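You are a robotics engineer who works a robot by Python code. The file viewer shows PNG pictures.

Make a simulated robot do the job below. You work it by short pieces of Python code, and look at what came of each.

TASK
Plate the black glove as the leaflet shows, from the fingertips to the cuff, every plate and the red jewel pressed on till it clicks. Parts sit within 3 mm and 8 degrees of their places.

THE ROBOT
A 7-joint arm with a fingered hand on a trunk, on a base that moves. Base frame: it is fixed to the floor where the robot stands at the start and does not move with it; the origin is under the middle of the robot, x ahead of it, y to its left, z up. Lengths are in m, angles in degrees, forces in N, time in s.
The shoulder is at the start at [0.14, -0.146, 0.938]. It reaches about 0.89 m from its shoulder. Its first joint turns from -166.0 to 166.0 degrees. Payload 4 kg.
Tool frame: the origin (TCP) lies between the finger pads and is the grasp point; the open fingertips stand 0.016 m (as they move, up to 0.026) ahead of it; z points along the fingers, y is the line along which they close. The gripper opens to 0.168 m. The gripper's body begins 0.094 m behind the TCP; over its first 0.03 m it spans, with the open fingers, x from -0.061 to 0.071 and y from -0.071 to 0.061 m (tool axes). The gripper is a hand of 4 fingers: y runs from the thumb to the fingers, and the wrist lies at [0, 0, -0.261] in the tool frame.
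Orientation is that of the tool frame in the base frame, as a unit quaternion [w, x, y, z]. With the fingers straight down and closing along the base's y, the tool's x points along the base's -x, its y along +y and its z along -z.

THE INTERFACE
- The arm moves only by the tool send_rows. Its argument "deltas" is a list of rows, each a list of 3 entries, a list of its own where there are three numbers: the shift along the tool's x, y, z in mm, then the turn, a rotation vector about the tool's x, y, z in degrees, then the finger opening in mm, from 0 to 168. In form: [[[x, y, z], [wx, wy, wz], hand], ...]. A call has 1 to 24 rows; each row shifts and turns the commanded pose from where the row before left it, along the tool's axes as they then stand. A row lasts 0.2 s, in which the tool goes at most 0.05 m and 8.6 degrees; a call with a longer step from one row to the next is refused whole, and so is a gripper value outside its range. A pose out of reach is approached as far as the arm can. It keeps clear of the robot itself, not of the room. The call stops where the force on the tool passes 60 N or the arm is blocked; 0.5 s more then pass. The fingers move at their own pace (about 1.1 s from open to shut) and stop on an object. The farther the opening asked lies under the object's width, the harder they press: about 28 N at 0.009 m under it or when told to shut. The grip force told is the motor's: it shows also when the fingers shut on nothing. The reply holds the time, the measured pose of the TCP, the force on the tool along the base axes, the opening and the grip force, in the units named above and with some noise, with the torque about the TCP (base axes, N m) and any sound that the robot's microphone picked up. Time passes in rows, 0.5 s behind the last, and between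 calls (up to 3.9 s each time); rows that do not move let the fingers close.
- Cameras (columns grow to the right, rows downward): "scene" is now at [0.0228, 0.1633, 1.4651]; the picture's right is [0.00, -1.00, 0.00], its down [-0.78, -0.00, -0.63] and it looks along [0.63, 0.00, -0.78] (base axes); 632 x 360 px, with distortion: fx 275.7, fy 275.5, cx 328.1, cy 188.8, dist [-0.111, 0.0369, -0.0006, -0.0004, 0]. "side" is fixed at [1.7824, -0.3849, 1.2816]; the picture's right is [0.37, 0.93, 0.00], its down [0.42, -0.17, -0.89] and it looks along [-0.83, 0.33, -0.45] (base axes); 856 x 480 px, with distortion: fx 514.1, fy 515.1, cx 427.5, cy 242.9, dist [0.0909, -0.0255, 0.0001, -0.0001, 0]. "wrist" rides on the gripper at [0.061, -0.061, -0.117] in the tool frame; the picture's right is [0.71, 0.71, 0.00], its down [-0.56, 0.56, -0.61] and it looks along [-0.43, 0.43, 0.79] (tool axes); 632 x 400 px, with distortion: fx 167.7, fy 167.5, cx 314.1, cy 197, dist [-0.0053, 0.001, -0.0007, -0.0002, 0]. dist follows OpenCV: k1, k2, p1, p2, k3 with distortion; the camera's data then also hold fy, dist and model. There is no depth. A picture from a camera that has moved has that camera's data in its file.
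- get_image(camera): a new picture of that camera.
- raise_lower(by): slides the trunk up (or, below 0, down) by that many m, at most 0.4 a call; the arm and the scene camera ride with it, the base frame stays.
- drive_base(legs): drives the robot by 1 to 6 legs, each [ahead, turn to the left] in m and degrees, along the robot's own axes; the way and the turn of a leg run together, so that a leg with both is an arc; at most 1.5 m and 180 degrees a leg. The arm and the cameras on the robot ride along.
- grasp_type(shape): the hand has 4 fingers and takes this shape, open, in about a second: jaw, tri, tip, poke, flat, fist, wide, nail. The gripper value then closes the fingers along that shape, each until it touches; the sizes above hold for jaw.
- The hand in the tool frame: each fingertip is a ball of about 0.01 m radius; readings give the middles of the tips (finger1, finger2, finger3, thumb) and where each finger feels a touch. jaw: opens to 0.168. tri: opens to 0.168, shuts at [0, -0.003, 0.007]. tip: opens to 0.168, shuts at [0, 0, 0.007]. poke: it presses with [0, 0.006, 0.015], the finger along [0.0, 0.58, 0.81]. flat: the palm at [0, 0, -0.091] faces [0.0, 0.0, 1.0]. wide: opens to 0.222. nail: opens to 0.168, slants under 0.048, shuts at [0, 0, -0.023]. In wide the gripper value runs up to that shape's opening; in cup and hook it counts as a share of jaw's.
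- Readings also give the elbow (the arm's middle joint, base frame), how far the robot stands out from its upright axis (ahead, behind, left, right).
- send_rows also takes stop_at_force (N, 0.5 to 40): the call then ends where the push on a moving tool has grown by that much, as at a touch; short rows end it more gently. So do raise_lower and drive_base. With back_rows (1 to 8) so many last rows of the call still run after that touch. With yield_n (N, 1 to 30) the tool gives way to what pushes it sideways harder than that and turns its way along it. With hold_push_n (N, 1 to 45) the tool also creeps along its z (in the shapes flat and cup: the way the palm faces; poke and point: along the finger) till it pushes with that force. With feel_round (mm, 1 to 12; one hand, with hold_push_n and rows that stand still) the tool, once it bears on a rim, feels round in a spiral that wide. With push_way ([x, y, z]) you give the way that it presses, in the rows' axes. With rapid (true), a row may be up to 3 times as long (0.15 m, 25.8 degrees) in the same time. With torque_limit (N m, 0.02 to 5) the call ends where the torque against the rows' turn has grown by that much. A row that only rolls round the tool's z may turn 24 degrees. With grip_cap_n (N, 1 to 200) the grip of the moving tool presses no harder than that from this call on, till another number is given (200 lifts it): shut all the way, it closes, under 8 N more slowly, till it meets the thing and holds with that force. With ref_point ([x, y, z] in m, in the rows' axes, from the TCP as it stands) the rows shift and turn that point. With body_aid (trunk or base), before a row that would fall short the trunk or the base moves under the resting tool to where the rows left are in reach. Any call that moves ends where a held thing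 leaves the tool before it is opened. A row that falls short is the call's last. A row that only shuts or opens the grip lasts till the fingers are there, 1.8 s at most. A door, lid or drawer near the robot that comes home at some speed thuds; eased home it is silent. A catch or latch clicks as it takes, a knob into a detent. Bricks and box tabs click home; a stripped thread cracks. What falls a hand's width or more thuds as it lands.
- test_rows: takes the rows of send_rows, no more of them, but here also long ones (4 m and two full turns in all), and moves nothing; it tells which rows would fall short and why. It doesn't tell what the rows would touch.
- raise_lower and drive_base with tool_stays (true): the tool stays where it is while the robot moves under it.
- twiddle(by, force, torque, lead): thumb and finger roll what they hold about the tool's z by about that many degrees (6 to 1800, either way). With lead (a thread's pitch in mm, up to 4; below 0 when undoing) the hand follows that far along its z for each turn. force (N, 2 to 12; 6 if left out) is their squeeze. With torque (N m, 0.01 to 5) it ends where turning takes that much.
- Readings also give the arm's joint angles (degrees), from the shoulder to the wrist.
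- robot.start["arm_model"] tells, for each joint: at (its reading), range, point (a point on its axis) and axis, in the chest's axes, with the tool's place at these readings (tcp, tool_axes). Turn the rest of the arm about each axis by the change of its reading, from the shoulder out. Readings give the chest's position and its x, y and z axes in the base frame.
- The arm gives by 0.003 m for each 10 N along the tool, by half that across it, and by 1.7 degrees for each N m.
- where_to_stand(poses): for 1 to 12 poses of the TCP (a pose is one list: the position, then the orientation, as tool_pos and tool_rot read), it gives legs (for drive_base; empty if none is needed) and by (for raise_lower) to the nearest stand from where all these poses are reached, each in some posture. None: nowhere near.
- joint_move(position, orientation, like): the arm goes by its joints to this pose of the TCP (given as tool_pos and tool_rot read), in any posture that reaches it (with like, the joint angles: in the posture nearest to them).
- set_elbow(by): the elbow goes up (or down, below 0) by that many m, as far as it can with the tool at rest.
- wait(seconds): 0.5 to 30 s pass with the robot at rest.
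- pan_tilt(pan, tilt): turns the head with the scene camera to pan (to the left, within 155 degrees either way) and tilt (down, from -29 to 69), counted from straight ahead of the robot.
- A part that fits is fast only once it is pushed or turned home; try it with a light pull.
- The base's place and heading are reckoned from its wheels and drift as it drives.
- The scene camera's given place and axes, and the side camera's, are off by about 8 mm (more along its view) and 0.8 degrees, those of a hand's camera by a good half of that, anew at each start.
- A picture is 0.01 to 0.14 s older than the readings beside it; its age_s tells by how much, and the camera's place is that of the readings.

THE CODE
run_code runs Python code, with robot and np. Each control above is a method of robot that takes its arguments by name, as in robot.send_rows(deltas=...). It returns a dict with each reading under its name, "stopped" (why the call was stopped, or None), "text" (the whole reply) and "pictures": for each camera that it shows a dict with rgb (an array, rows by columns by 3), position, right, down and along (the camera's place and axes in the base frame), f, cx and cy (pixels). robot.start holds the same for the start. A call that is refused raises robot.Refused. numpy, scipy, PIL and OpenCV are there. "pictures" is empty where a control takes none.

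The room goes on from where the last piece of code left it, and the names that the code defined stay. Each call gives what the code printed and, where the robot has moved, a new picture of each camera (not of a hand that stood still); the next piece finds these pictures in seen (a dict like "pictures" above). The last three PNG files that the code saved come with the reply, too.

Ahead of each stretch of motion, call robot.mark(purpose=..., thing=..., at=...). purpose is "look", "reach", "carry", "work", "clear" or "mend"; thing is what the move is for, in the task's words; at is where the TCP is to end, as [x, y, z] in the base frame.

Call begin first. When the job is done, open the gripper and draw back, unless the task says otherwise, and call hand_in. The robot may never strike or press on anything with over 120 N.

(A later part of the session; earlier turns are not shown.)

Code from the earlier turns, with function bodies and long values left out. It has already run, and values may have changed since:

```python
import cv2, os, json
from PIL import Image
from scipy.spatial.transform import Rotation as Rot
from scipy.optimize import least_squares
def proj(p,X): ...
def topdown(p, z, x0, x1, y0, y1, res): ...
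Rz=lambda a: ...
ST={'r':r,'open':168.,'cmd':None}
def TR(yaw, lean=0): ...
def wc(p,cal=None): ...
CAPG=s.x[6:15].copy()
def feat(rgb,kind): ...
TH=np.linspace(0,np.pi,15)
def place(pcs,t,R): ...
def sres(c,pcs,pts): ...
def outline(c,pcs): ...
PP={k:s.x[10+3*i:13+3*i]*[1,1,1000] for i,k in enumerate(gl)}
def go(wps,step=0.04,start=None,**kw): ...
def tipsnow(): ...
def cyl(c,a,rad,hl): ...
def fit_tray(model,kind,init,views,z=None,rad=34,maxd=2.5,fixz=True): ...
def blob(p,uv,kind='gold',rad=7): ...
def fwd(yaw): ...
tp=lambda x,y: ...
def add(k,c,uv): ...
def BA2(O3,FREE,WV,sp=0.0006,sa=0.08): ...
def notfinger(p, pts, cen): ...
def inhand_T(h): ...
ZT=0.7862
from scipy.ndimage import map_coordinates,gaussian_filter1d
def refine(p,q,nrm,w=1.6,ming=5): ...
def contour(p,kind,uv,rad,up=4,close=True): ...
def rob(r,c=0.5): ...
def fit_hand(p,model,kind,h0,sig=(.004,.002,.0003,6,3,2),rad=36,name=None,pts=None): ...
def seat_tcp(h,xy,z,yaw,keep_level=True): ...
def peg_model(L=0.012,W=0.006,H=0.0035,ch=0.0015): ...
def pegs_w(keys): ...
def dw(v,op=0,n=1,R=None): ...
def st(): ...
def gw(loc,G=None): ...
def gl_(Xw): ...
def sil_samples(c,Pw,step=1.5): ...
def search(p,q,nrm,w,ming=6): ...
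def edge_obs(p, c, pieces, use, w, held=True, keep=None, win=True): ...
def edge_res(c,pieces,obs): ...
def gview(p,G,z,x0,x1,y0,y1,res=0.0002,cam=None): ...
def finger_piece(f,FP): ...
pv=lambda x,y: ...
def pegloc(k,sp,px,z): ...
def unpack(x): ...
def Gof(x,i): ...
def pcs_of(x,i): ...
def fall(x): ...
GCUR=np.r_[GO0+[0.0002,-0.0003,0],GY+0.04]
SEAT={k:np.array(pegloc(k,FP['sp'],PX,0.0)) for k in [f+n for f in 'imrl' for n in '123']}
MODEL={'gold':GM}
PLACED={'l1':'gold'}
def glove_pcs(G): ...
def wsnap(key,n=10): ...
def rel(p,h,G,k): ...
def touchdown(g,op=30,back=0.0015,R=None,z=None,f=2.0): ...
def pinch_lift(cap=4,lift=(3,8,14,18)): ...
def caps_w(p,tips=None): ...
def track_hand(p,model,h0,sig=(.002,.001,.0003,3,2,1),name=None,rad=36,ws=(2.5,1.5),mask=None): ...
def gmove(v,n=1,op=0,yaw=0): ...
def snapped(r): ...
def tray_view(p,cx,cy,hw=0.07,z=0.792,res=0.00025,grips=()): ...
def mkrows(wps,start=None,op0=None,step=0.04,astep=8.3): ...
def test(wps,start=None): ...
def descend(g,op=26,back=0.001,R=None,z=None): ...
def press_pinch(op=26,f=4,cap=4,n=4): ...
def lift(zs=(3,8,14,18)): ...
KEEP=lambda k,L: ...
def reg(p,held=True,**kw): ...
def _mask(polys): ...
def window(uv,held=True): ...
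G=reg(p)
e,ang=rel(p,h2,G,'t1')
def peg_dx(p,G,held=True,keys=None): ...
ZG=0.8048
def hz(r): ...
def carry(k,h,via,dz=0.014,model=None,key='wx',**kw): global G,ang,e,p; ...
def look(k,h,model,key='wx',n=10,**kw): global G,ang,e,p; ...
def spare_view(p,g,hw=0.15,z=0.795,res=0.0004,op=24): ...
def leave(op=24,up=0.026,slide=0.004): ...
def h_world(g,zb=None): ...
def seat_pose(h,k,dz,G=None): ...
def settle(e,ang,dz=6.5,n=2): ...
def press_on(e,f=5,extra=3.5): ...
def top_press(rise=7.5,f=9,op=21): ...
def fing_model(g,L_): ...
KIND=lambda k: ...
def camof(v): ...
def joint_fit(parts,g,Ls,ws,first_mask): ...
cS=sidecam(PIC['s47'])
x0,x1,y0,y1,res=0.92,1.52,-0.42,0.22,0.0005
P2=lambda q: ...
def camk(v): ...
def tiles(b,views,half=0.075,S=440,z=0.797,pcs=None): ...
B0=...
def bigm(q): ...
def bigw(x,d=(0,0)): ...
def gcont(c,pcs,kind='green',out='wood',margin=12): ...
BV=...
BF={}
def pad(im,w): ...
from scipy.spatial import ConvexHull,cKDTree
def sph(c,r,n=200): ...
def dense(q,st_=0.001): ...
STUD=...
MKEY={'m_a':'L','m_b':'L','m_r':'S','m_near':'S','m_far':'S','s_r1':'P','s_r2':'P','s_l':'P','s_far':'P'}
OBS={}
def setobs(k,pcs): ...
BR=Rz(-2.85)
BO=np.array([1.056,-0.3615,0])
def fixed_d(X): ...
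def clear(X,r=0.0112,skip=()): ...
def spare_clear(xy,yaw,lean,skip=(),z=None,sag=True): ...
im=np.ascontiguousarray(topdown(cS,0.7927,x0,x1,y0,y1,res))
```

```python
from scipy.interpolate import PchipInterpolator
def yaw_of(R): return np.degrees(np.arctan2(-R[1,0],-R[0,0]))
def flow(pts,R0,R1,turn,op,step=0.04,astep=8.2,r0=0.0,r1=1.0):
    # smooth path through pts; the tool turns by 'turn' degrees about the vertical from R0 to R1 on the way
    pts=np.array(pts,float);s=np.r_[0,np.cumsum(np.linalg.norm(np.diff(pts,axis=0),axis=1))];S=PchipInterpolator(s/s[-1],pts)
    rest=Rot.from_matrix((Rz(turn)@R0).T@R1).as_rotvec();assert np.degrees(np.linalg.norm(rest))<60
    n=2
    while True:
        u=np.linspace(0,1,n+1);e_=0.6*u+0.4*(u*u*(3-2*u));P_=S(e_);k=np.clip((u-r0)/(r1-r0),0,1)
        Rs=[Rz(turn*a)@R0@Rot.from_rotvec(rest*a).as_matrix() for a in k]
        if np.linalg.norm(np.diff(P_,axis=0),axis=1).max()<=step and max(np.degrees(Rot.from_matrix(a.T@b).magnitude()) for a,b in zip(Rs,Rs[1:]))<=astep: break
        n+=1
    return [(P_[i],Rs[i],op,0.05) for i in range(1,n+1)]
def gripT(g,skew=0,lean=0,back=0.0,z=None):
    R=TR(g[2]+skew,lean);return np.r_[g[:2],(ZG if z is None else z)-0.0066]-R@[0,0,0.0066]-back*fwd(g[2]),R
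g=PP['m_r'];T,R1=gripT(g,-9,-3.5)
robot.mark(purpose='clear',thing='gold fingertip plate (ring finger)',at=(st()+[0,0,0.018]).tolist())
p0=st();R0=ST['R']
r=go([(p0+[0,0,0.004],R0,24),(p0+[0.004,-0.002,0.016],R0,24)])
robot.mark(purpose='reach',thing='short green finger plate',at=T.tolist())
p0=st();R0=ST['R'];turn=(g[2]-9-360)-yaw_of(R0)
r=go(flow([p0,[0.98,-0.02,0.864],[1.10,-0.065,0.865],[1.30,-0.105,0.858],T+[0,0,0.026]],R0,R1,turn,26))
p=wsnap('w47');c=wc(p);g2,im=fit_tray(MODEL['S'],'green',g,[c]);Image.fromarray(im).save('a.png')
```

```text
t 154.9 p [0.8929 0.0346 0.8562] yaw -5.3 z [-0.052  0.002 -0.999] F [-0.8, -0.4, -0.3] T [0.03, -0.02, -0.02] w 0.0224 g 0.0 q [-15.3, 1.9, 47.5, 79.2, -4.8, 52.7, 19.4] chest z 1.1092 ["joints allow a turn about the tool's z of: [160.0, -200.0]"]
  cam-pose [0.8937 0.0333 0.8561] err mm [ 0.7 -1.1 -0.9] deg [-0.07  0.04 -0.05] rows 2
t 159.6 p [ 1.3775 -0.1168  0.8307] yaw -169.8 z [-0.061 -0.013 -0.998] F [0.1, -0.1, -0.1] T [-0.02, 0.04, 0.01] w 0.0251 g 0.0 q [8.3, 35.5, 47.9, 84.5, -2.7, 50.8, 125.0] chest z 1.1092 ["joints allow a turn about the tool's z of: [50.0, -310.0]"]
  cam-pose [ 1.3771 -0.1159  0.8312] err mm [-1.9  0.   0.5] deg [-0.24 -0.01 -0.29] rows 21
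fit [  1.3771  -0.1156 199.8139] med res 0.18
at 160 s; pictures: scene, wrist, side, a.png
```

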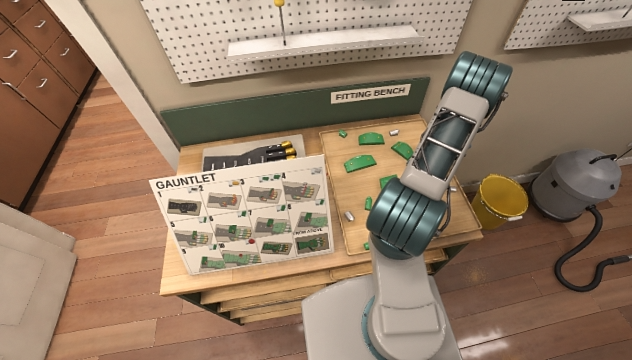

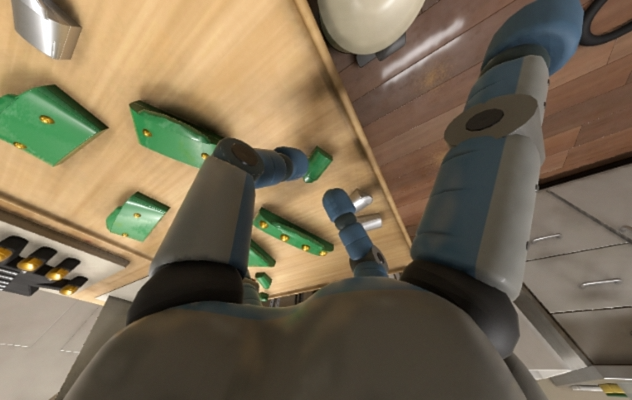

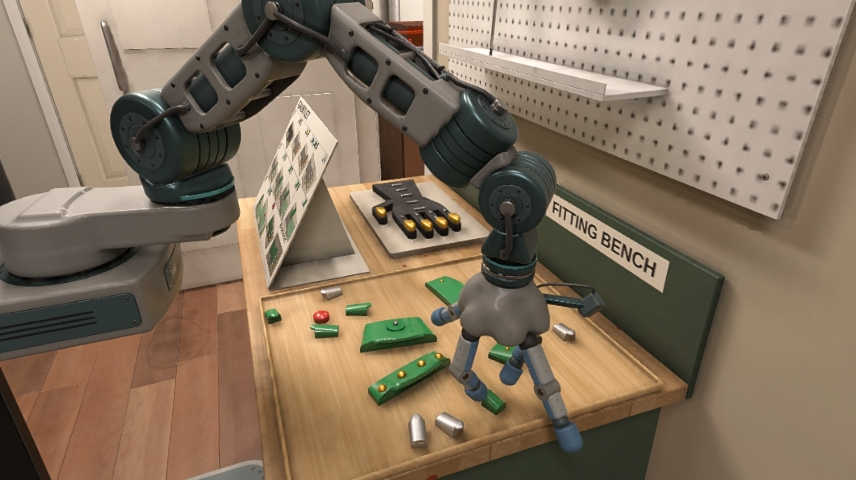

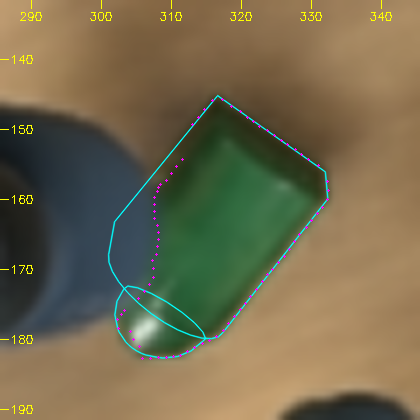

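```python
def down(T,R,op=26):
    return go([(T+[0,0,0.008],R,op,0.009),(T+[0,0,0.002],R,op,0.003)])
g=g2;T,R1=gripT(g,-9,-3.5,back=-0.001)
print(spare_clear(g,g[2]-9,-3.5,('m_r',)))
down(T,R1);r=press_pinch(26);h0=h_world(g);print(h0)
robot.mark(purpose='carry',thing='short green finger plate',at=(gw(SEAT['l2'],GCUR)+[0,0,0.018]).tolist())
r=lift((3,8,14));p=wsnap('w48');h0[2]=hz(r);h,im=fit_hand(p,MODEL['S'],'green',h0,name='a.png');h,im=track_hand(p,MODEL['S'],h,name='b.png')
```

```text
[(2.4, 'kn'), (np.float64(16.7), 'bench')]
t 161.1 p [ 1.3786 -0.1143  0.8072] yaw -168.6 z [-0.057 -0.01  -0.998] F [0.1, 1.1, -0.1] T [-0.01, 0.01, -0.02] w 0.0251 g 0.1 q [8.5, 35.2, 51.1, 84.2, -2.8, 47.4, 123.9] chest z 1.1092 ["joints allow a turn about the tool's z of: [50.0, -310.0]"]
  cam-pose [ 1.3769 -0.1149  0.8071] err mm [0.3 1.1 0.3] deg [ 0.21 -0.06  0.52] rows 5
t 163.0 p [ 1.3775 -0.1154  0.8043] yaw -168.7 z [-0.055 -0.009 -0.998] F [0.6, -0.2, 4.2] T [-0.07, -0.01, -0.01] w 0.0161 g 4.0 q [8.5, 35.2, 51.5, 84.1, -2.7, 47.0, 123.9] chest z 1.1092 ['mean force: [-0.19, 0.09, 2.93]', 'touch: [-, [0.0003, 0.0132, 0.0109], -, [0.0019, -0.0101, 0.0103]]', "joints allow a turn about the tool's z of: [50.0, -310.0]"]
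  tips [[0.1173, 0.0001, -0.007], [0.0, 0.0176, 0.0062], [-0.1172, -0.0001, -0.0071], [0.0001, -0.0164, 0.007]]
[-0.0001  0.0009  0.0182  8.5112  3.1414  0.6864]
t 164.1 p [ 1.3765 -0.115   0.8278] yaw -168.7 z [-0.057 -0.01  -0.998] F [0.6, 0.4, 0.7] T [0.0, -0.01, 0.01] w 0.0135 g 3.9 q [8.2, 35.5, 48.2, 84.8, -3.0, 49.7, 124.2] chest z 1.1092 ['touch: [-, [-0.0003, 0.0111, 0.0087], -, [0.0006, -0.0088, 0.009]]', "joints allow a turn about the tool's z of: [50.0, -310.0]"]
  tips [[0.1144, -0.0003, -0.0056], [-0.0002, 0.0174, 0.0067], [-0.1082, -0.0004, -0.0008], [0.0001, -0.0164, 0.007]]
in hand mm [ 0.8  1.4 18.7] deg [6.1 3.8 0.8] res 0.16 56
in hand mm [ 0.8  1.4 18.7] deg [6.1 3.8 0.8] res 0.08 38
at 164 s; pictures: scene, wrist, side, a.png, b.png
```

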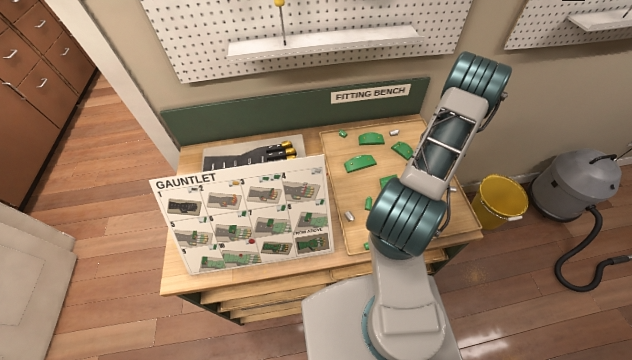

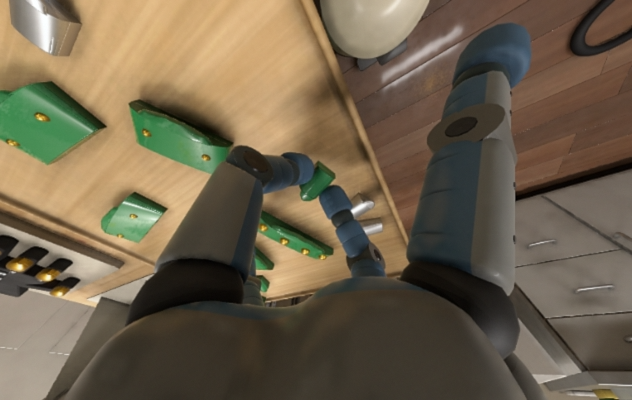

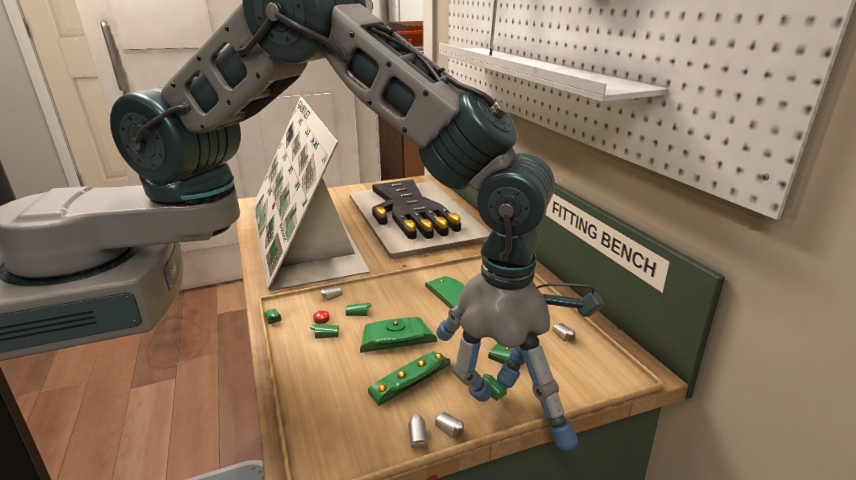

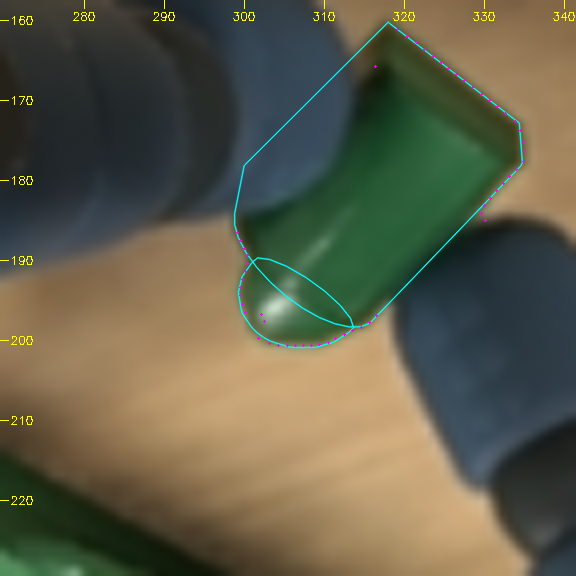

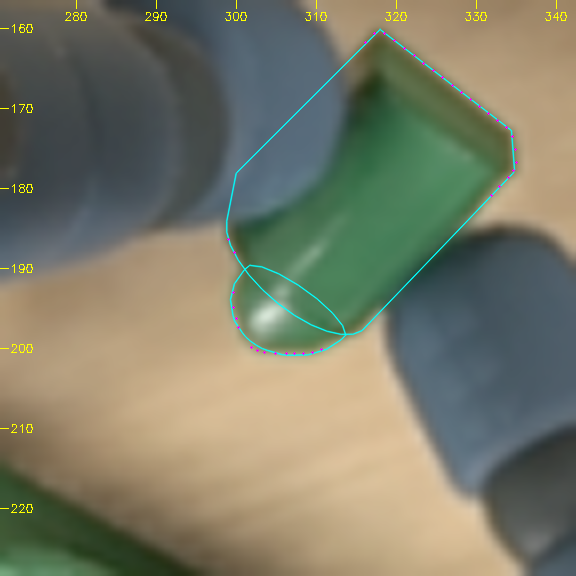

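```python
print([ (k,np.vstack(m).min(0).round(4),np.vstack(m).max(0).round(4)) for k,m in MODEL.items()])
def seat_pose2(h,k,d,lean=None,G=None):
    # tool pose that puts the held plate at seat k + d (glove frame); lean: tool lean to use instead of the one that levels the plate
    G=GCUR if G is None else G;hh=np.array(h,float);hh[5]=0
    if lean is not None: hh[4]=-lean
    a,B=inhand_T(hh);R=Rz(G[3])@B.T
    return gw(SEAT[k]+np.array(d)/1000,G)-R@a,R
def carry2(k,h,via,rel_pts,turn_sign,lean=None,model=None,key='wx',r1=0.9,op=0,**kw):
    p0=st();R0=ST['R'];Ps=[seat_pose2(h,k,d,lean) for d in rel_pts];R1=Ps[-1][1]
    turn=(yaw_of(R1)-yaw_of(R0))%360
    if turn_sign<0: turn-=360
    if turn_sign==0: turn=(turn+180)%360-180
    w=flow([p0]+via+[q[0] for q in Ps[:-1]],R0,R1,turn,op,r1=r1)+[(Ps[-1][0],R1,op,0.006)]
    go(w);return look(k,h,model,key,**kw)
T,R=seat_pose2(h,'l2',[-2,0,14],lean=-2);print(T,yaw_of(R),R[:,2])
h=carry2('l2',h,[[1.33,-0.108,0.856],[1.10,-0.075,0.866],[0.94,-0.035,0.866]],[[-1,-45,27],[-2,-10,16.5],[-2,0,14]],+1,lean=-2,model=MODEL['S'],key='w49',r1=0.85)
```

```text
[('gold', array([-0.0171, -0.0104,  0.    ]), array([0.0171, 0.0104, 0.0146])), ('L', array([-0.0178, -0.0101,  0.    ]), array([0.0253, 0.0101, 0.0181])), ('S', array([-0.0123, -0.0101,  0.    ]), array([0.0198, 0.0101, 0.0181])), ('P', array([-0.0148, -0.0104,  0.    ]), array([0.0215, 0.0104, 0.019 ]))]
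[0.8483 0.072  0.8487] -8.784814553332838 [ 0.0349 -0.0016 -0.9994]
t 169.4 p [0.8472 0.0688 0.8525] yaw -9.0 z [ 0.032  0.001 -0.999] F [0.0, 0.0, 0.0] T [0.01, 0.03, 0.03] w 0.0132 g 3.8 q [-18.9, -1.0, 60.3, 56.0, 3.9, 64.1, 22.3] chest z 1.1092 ['touch: [-, [-0.0019, 0.0109, 0.0082], -, [0.0002, -0.009, 0.0098]]', "joints allow a turn about the tool's z of: [160.0, -200.0]"]
t 169.9 p [0.8494 0.0731 0.851 ] yaw -8.8 z [ 0.032 -0.    -0.999] F [-0.3, -0.6, -1.0] T [-0.02, 0.0, 0.0] w 0.0132 g 4.0 q [-18.8, -1.0, 62.1, 52.9, 4.1, 65.5, 21.8] chest z 1.1092 ['touch: [-, [-0.0009, 0.0105, 0.0087], -, [-0.0003, -0.0083, 0.0103]]', "joints allow a turn about the tool's z of: [190.0, -200.0]"]
  cam-pose [0.8496 0.0725 0.8498] err mm [1.2 0.5 1.1] deg [-0.03  0.24 -0.  ] rows 25
reg d [-0.29 -0.57 -0.74  0.05] sd [0.18 0.06 0.14 0.07] n 335 res 0.08
 peg dx [ 0.1 -0.   0.2 -0.2 -0.5 -0.5]
in hand mm [ 1.1  1.2 18.7] deg [5.  3.5 0.9] res 0.2 39
plate from seat l2 [-0.75  0.95 15.82] yaw,pitch,roll [-1.1  1.7  0.9]
at 170 s; pictures: scene, wrist, side, a.png, b.png
```

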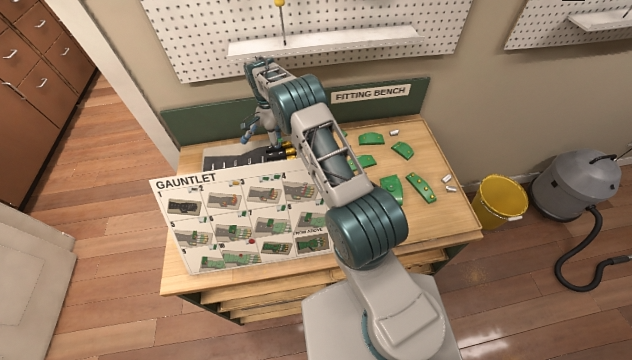

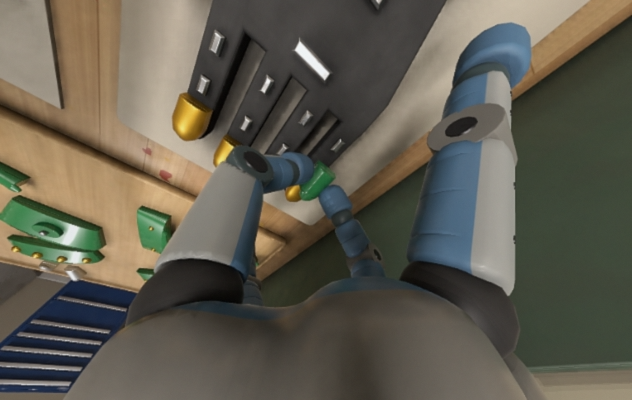

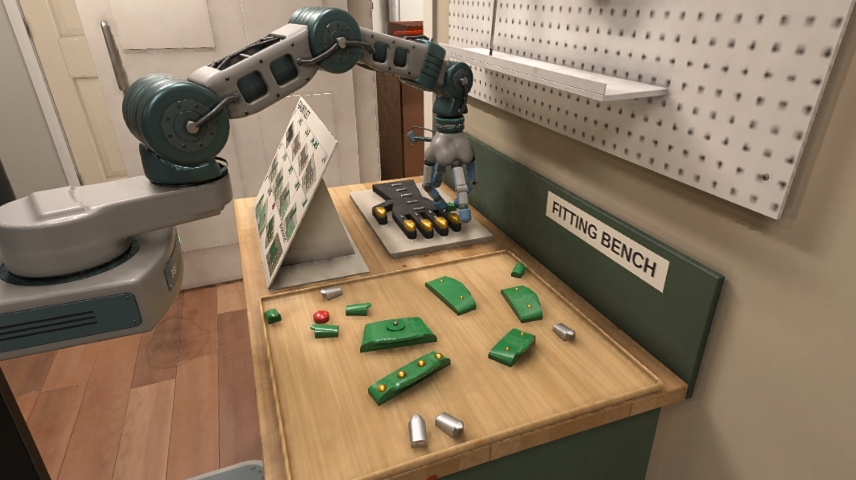

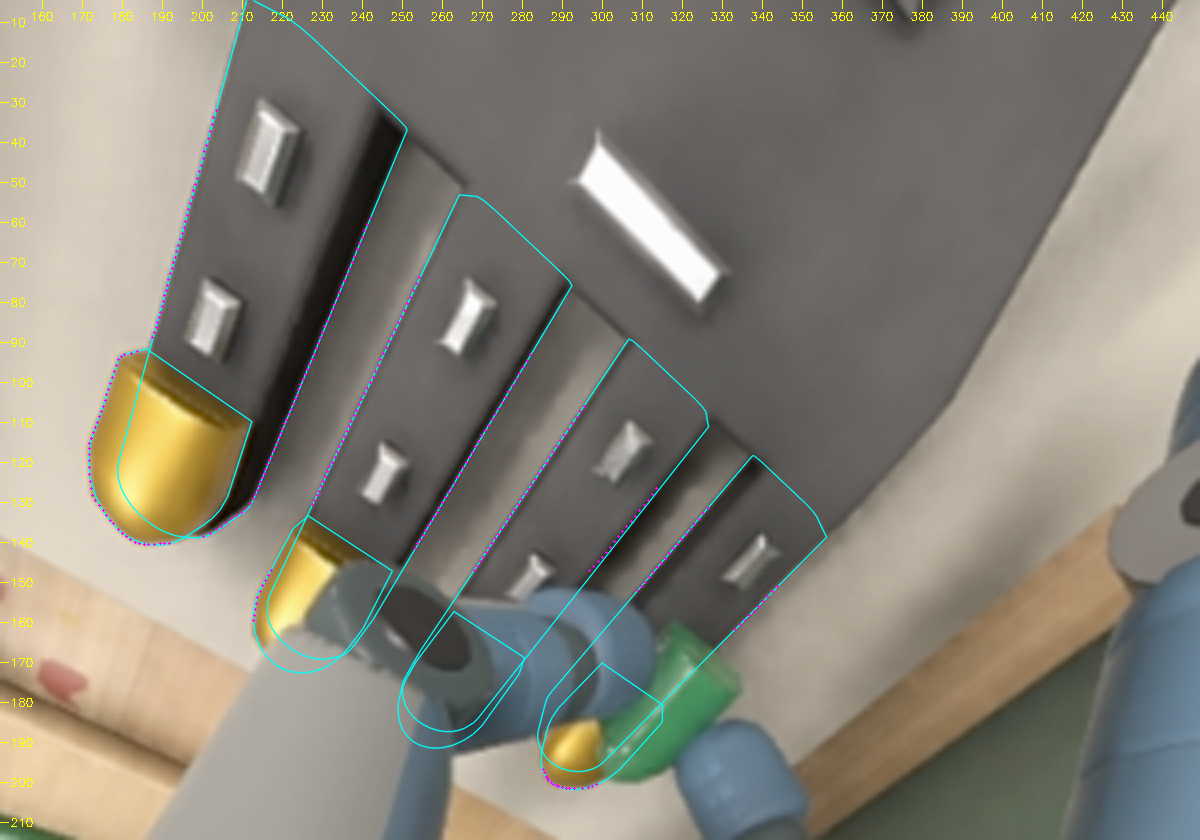

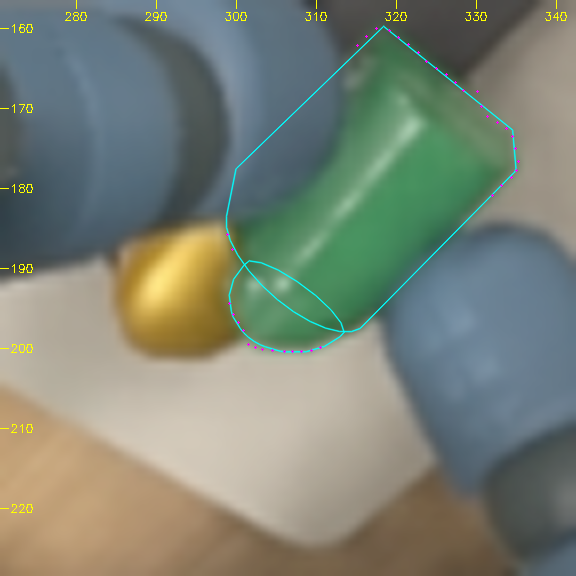

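```python
GCUR=G.copy() if False else GCUR
r=settle(e-np.array([-0.0013,0,0]),ang*np.array([0.5,1,1]),dz=5.5)
h=look('l2',h,MODEL['S'],'w50')
```

```text
t 170.8 p [0.8475 0.0734 0.8401] yaw -8.8 z [ 0.032  0.002 -0.999] F [0.2, -0.1, 0.1] T [0.0, -0.02, 0.02] w 0.0132 g 3.8 q [-18.8, -1.0, 63.3, 52.7, 4.0, 64.4, 22.1] chest z 1.1092 ['touch: [-, [-0.0009, 0.0111, 0.0093], -, [-0.0003, -0.0092, 0.0097]]', "joints allow a turn about the tool's z of: [160.0, -200.0]"]
reg d [-0.22 -0.17 -0.37  0.01] sd [0.17 0.05 0.12 0.07] n 341 res 0.1
 peg dx [ 0.2 -0.  -0.2 -0.3]
in hand mm [ 1.   1.2 18.6] deg [5.2 3.  0.9] res 0.17 41
plate from seat l2 [-2.2   0.86  5.18] yaw,pitch,roll [-0.8  1.3  1. ]
at 171 s; pictures: scene, wrist, side, a.png, b.png
```

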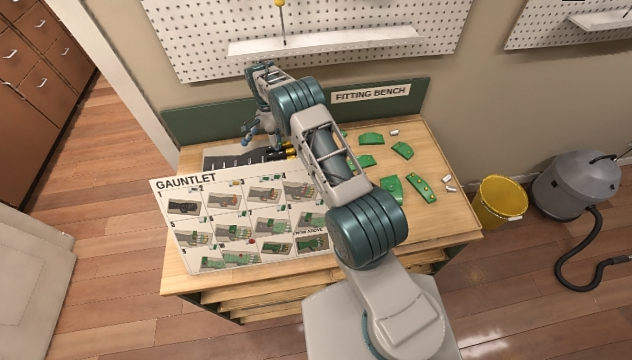

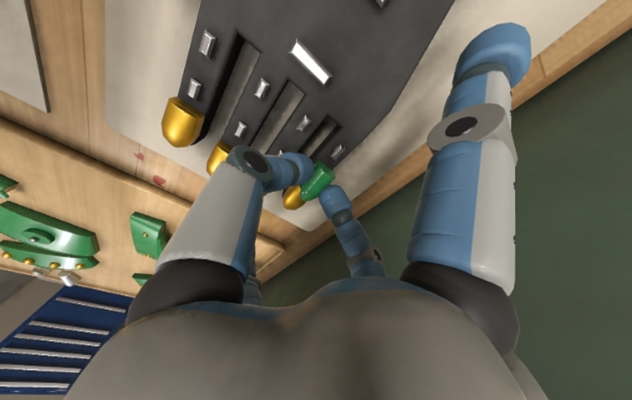

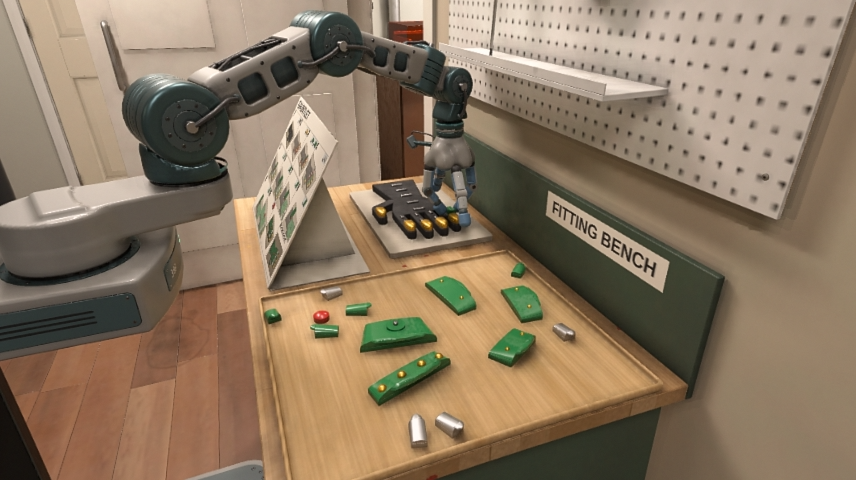

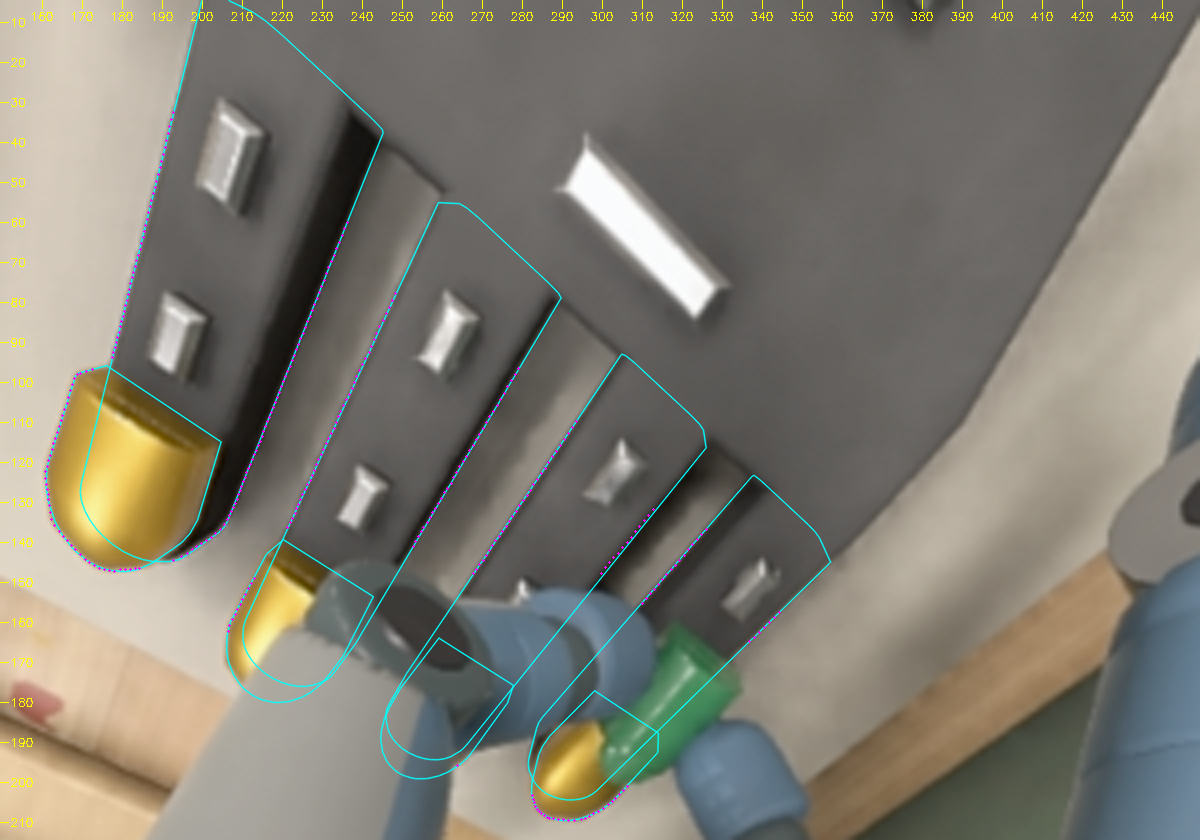

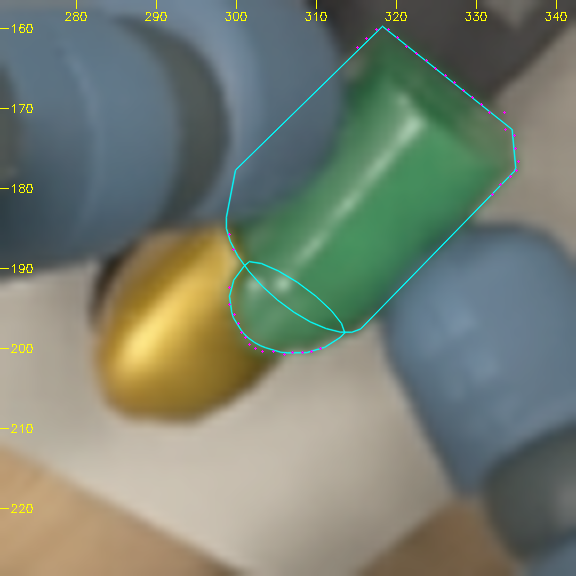

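```python
robot.mark(purpose='work',thing='short green finger plate (little finger)',at=(gw(SEAT['l2'],G)+[0,0,0.018]).tolist())
r=press_on(e-np.array([-0.0003,0,0]))
h=look('l2',h,MODEL['S'],'w51')
```

```text
t 173.0 p [0.8503 0.0728 0.8351] yaw -8.7 z [ 0.03   0.004 -1.   ] F [-2.9, 0.8, 4.6] T [0.0, 0.02, -0.01] w 0.0133 g 3.7 q [-18.7, -1.0, 63.3, 53.9, 3.7, 63.1, 22.1] chest z 1.1093 ['touch: [-, [-0.001, 0.0112, 0.0092], -, [0.0, -0.009, 0.0089]]', "joints allow a turn about the tool's z of: [160.0, -200.0]", 'heard: snap']
SNAP [[0.1144, -0.0003, -0.0056], [-0.0002, 0.0174, 0.0067], [-0.1082, -0.0004, -0.0008], [0.0001, -0.0164, 0.007]]
reg d [-0.02 -0.68 -0.14 -0.06] sd [0.15 0.05 0.1  0.06] n 361 res 0.08
 peg dx [ 0.2 -0.1 -0.2 -0.4]
in hand mm [ 1.   1.7 18.5] deg [6.  2.7 0.8] res 0.15 36
plate from seat l2 [-0.19  0.35 -0.26] yaw,pitch,roll [-0.  1.  1.]
at 173 s; pictures: scene, wrist, side, a.png, b.png
```

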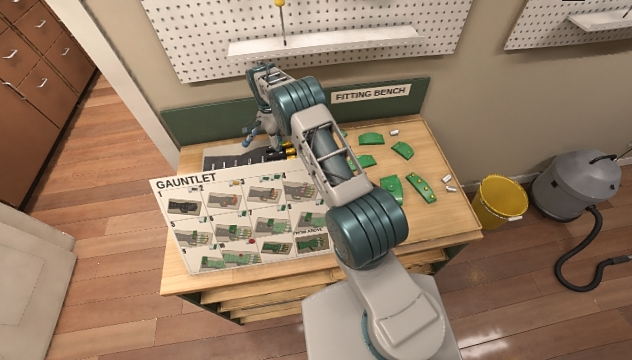

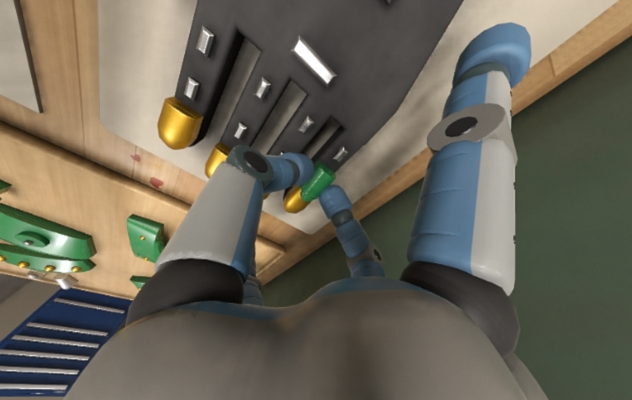

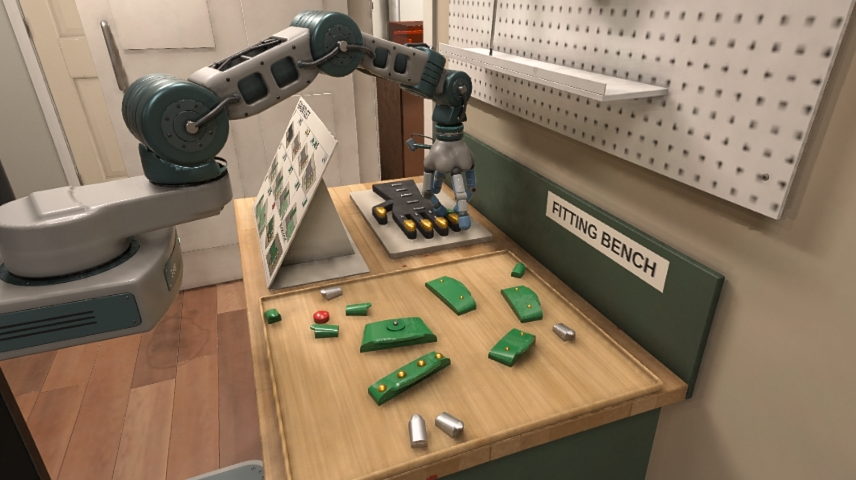

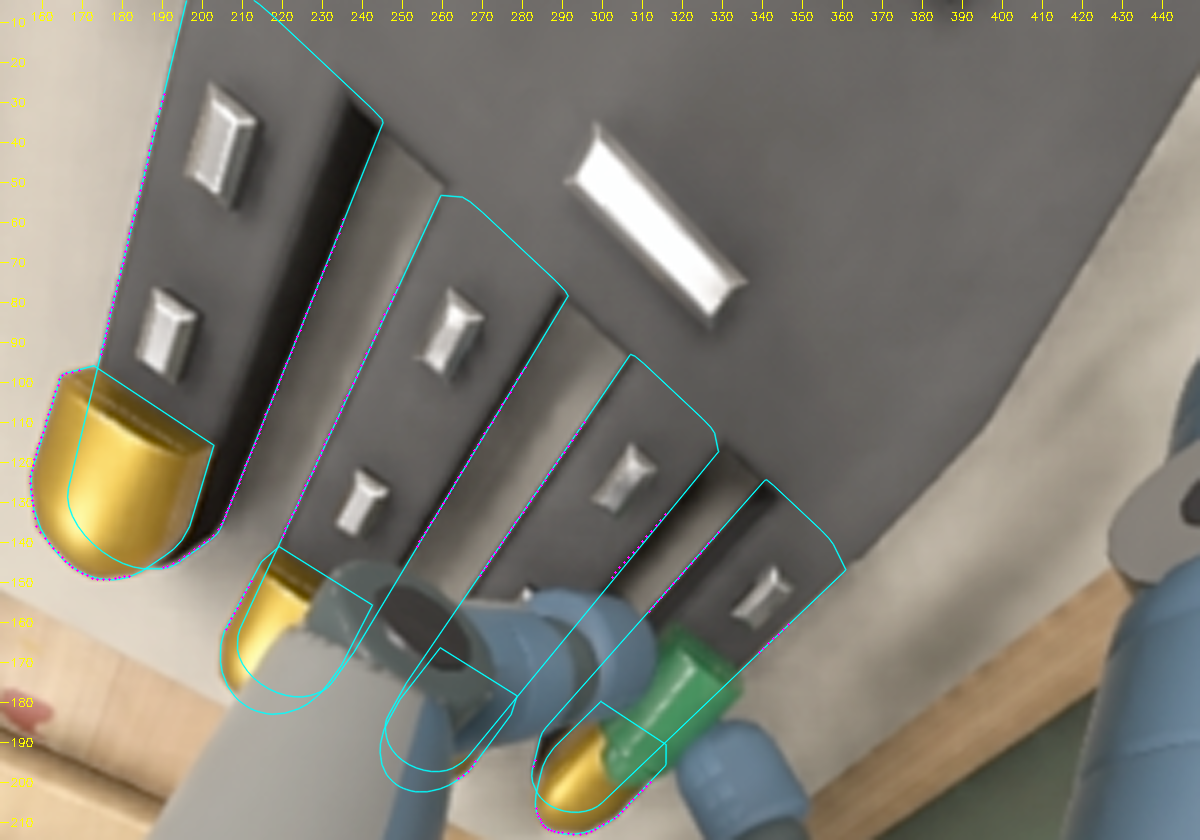

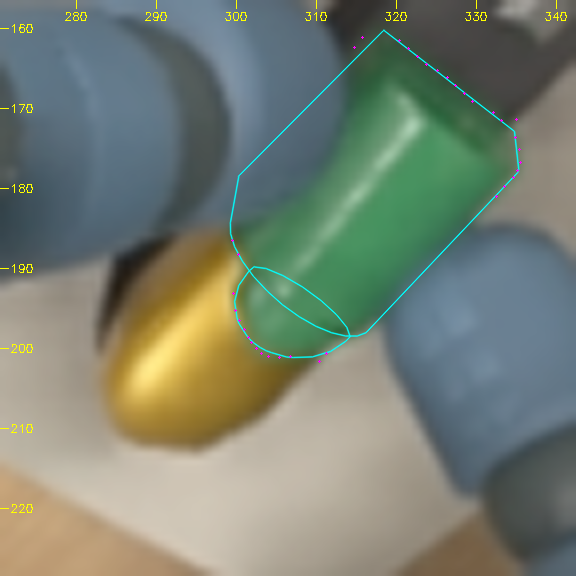

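```python
PLACED['l2']='S';OBS.pop('m_r')
LEAF=np.array([[x_+(0 if x_<0.6 else dx),y_+(0.02 if x_<0.6 else 0),z_] for x_ in(0.545,0.96) for y_,z_,dx in((-0.35,0.78,-0.002),(-0.15,0.78,0.005),(-0.185,1.047,0.003),(-0.2,1.047,0.003))])
LT=dense(LEAF,0.004);LT=(cKDTree(LT[0]),LT[1])
HS=[([s_*0.124,0,-0.011],0.012) for s_ in(-1,1)]+[([s_*0.107,0,0],0.0115) for s_ in(-1,1)]+[([s_*0.092,0,-0.05],0.015) for s_ in(-1,1)]+[([s_*0.06,0,-0.09],0.02) for s_ in(-1,1)]+\
   [([0,s_*0.05,-0.04],0.015) for s_ in(-1,1)]+[([0,0,-0.13],0.06),([0.068,-0.068,-0.128],0.028),([0,0,-0.2],0.04),([0,0,-0.261],0.034)]
def pathcheck(wps,extra=()):
    best={}
    for i,w in enumerate(wps):
        for j,(c_,r_) in enumerate(HS+list(extra)):
            X=np.array(w[0])+w[1]@np.array(c_);d={}
            d['leaflet']=LT[0].query(X)[0]*(-1 if (LT[1][:,:3]@X+LT[1][:,3]).max()<0 else 1)
            u,v,z=(X-BO)@BR;d['wall']=0.533-v
            q=np.array([0.084-(X[0]-0.77)*0.0537-X[1],1.1506-z,max(0.77-X[0],X[0]-1.31)]);d['shelf']=np.linalg.norm(np.maximum(q,0))+min(q.max(),0)
            if z<0.85 and X[0]>0.98: dd,kk=clear(X,0);d['tray']=dd/1000
            for k,v_ in d.items():
                if k not in best or (v_-r_)*1000<best[k][0]: best[k]=(round(float(v_-r_)*1000,1),i,j)
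    print('path',len(wps),best);return min(v[0] for v in best.values())
g=PP['m_a'];T,R1=gripT(g)
lv=leave(24,0.018);p0,R0=lv[-1][:2]
w=flow([p0,p0+[0.003,-0.02,0.006],[0.93,0.0,0.867],[1.08,-0.07,0.866],[1.10,-0.18,0.85],T+[0,0,0.028]],R0,R1,g[2]-yaw_of(R0),26,r0=0.35)
if pathcheck(w)>2:
    robot.mark(purpose='clear',thing='short green finger plate (little finger)',at=p0.tolist());go(lv)
    robot.mark(purpose='reach',thing='long green finger plate',at=T.tolist());go(w)
    p=wsnap('w52');c=wc(p);g2,im=fit_tray(MODEL['L'],'green',g,[c]);Image.fromarray(im).save('a.png')
```

```text
path 15 {'leaflet': (9.3, 9, 1), 'wall': (65.2, 0, 9), 'shelf': (8.4, 0, 13), 'tray': (30.8, 14, 3)}
t 174.3 p [0.8513 0.0711 0.8491] yaw -9.0 z [ 0.032 -0.001 -0.999] F [-0.7, -0.4, 0.5] T [0.01, -0.01, 0.02] w 0.0213 g 0.1 q [-18.6, -1.0, 61.1, 55.1, 3.9, 64.2, 21.9] chest z 1.1092 ["joints allow a turn about the tool's z of: [160.0, -200.0]"]
  cam-pose [0.8512 0.0709 0.8499] err mm [ 1.  -0.2 -2.2] deg [-0.12 -0.05 -0.07] rows 4
t 178.0 p [ 1.0983 -0.2178  0.8315] yaw 66.3 z [ 0.002  0.004 -1.   ] F [-0.2, 0.7, 0.3] T [0.0, -0.01, -0.03] w 0.0244 g 0.1 q [26.8, -33.8, 14.6, 146.8, 0.0, 18.5, -62.5] chest z 1.1088 ["joints allow a turn about the tool's z of: [230.0, -120.0]"]
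  cam-pose [ 1.0981 -0.2192  0.8328] err mm [ 0.7 -1.5  0. ] deg [0.08 0.01 0.3 ] rows 15
fit [ 1.0952 -0.2185 65.9124] med res 0.2
at 178 s; pictures: scene, wrist, side, a.png
```

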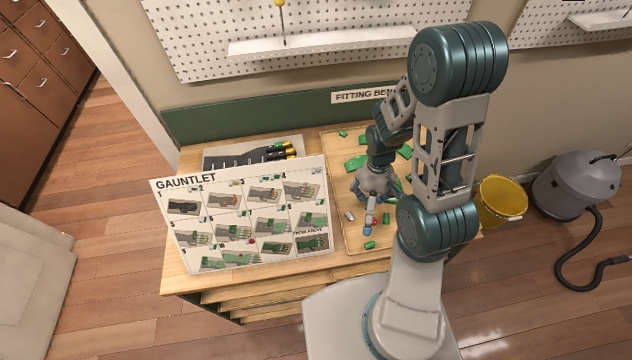

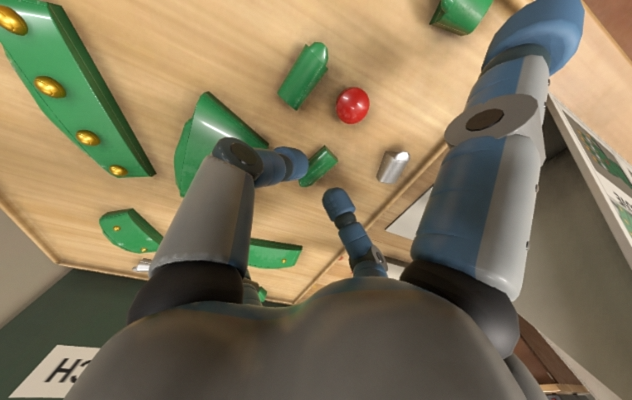

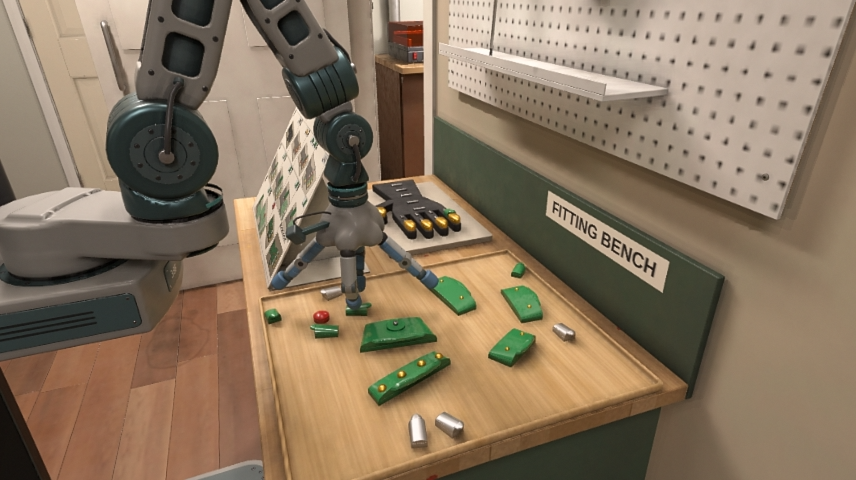

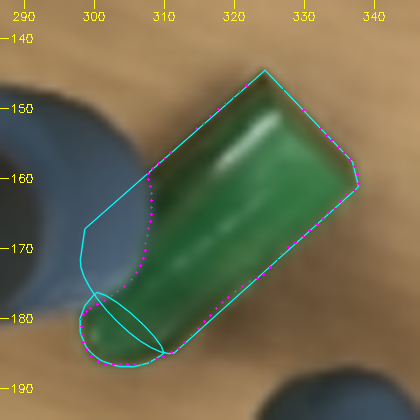

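```python
def pick(g,mk,kind,skew=0,lean=0,back=-0.001,op=26,key='wx',seat=None,thing='',zs=(3,8,14)):
    T,R1=gripT(g,skew,lean,back=back)
    down(T,R1,op);r=press_pinch(op);h0=h_world(g);print(h0)
    robot.mark(purpose='carry',thing=thing,at=(gw(SEAT[seat],GCUR)+[0,0,0.018]).tolist())
    r=lift(zs);p=wsnap(key);h0[2]=hz(r)
    if r['grip_width']<0.008: print('LOST');return None
    h,im=fit_hand(p,MODEL[mk],kind,h0,name='a.png');h,im=track_hand(p,MODEL[mk],h,name='b.png');return h
g=g2;h=pick(g,'L','green',back=-0.0015,key='w53',seat='m2',thing='long green finger plate')
```

```text
t 179.4 p [ 1.0953 -0.2132  0.8082] yaw 65.9 z [-0.002  0.003 -1.   ] F [-0.6, 0.2, -0.7] T [-0.02, -0.04, 0.0] w 0.0244 g 0.1 q [31.5, -41.5, 22.6, 143.2, 0.0, 14.1, -58.9] chest z 1.1092 ["joints allow a turn about the tool's z of: [230.0, -120.0]"]
  cam-pose [ 1.0963 -0.214   0.8073] err mm [0.5 3.2 0.5] deg [ 0.11  0.02 -0.06] rows 5
t 181.3 p [ 1.0955 -0.2137  0.8042] yaw 65.9 z [-0.003  0.005 -1.   ] F [-0.8, 0.0, 4.4] T [0.01, 0.07, 0.03] w 0.0123 g 4.0 q [31.5, -41.4, 23.3, 143.1, -0.2, 13.3, -59.0] chest z 1.1092 ['mean force: [-0.69, 0.22, 2.48]', 'touch: [-, [0.0003, 0.013, 0.0128], -, [0.0003, -0.01, 0.0096]]', "joints allow a turn about the tool's z of: [230.0, -120.0]"]
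  tips [[0.1171, 0.0001, -0.0061], [0.0002, 0.0171, 0.0079], [-0.1177, -0.0003, -0.0058], [-0.0001, -0.0171, 0.0069]]
[ 0.004  -0.0014  0.0183 -0.0208  0.1147 -0.3162]
t 182.3 p [ 1.0977 -0.2139  0.8294] yaw 65.9 z [ 0.001  0.003 -1.   ] F [-1.0, -0.5, 0.1] T [0.01, 0.03, 0.01] w 0.0108 g 4.2 q [36.5, -48.8, 17.9, 141.6, 0.0, 20.4, -56.7] chest z 1.1076 ['touch: [-, [0.0007, 0.0099, 0.0093], -, [-0.0005, -0.0098, 0.009]]', "joints allow a turn about the tool's z of: [230.0, -120.0]"]
  tips [[0.1113, 0.0002, -0.0023], [0.0002, 0.0171, 0.0079], [-0.1081, 0.0007, -0.0006], [-0.0001, -0.0171, 0.0069]]
in hand mm [ 3.3  0.4 19. ] deg [ 1.5  1.  -0.8] res 0.16 57
in hand mm [ 3.3  0.4 19. ] deg [ 1.4  1.  -0.9] res 0.1 57
at 182 s; pictures: scene, wrist, side, a.png, b.png
```

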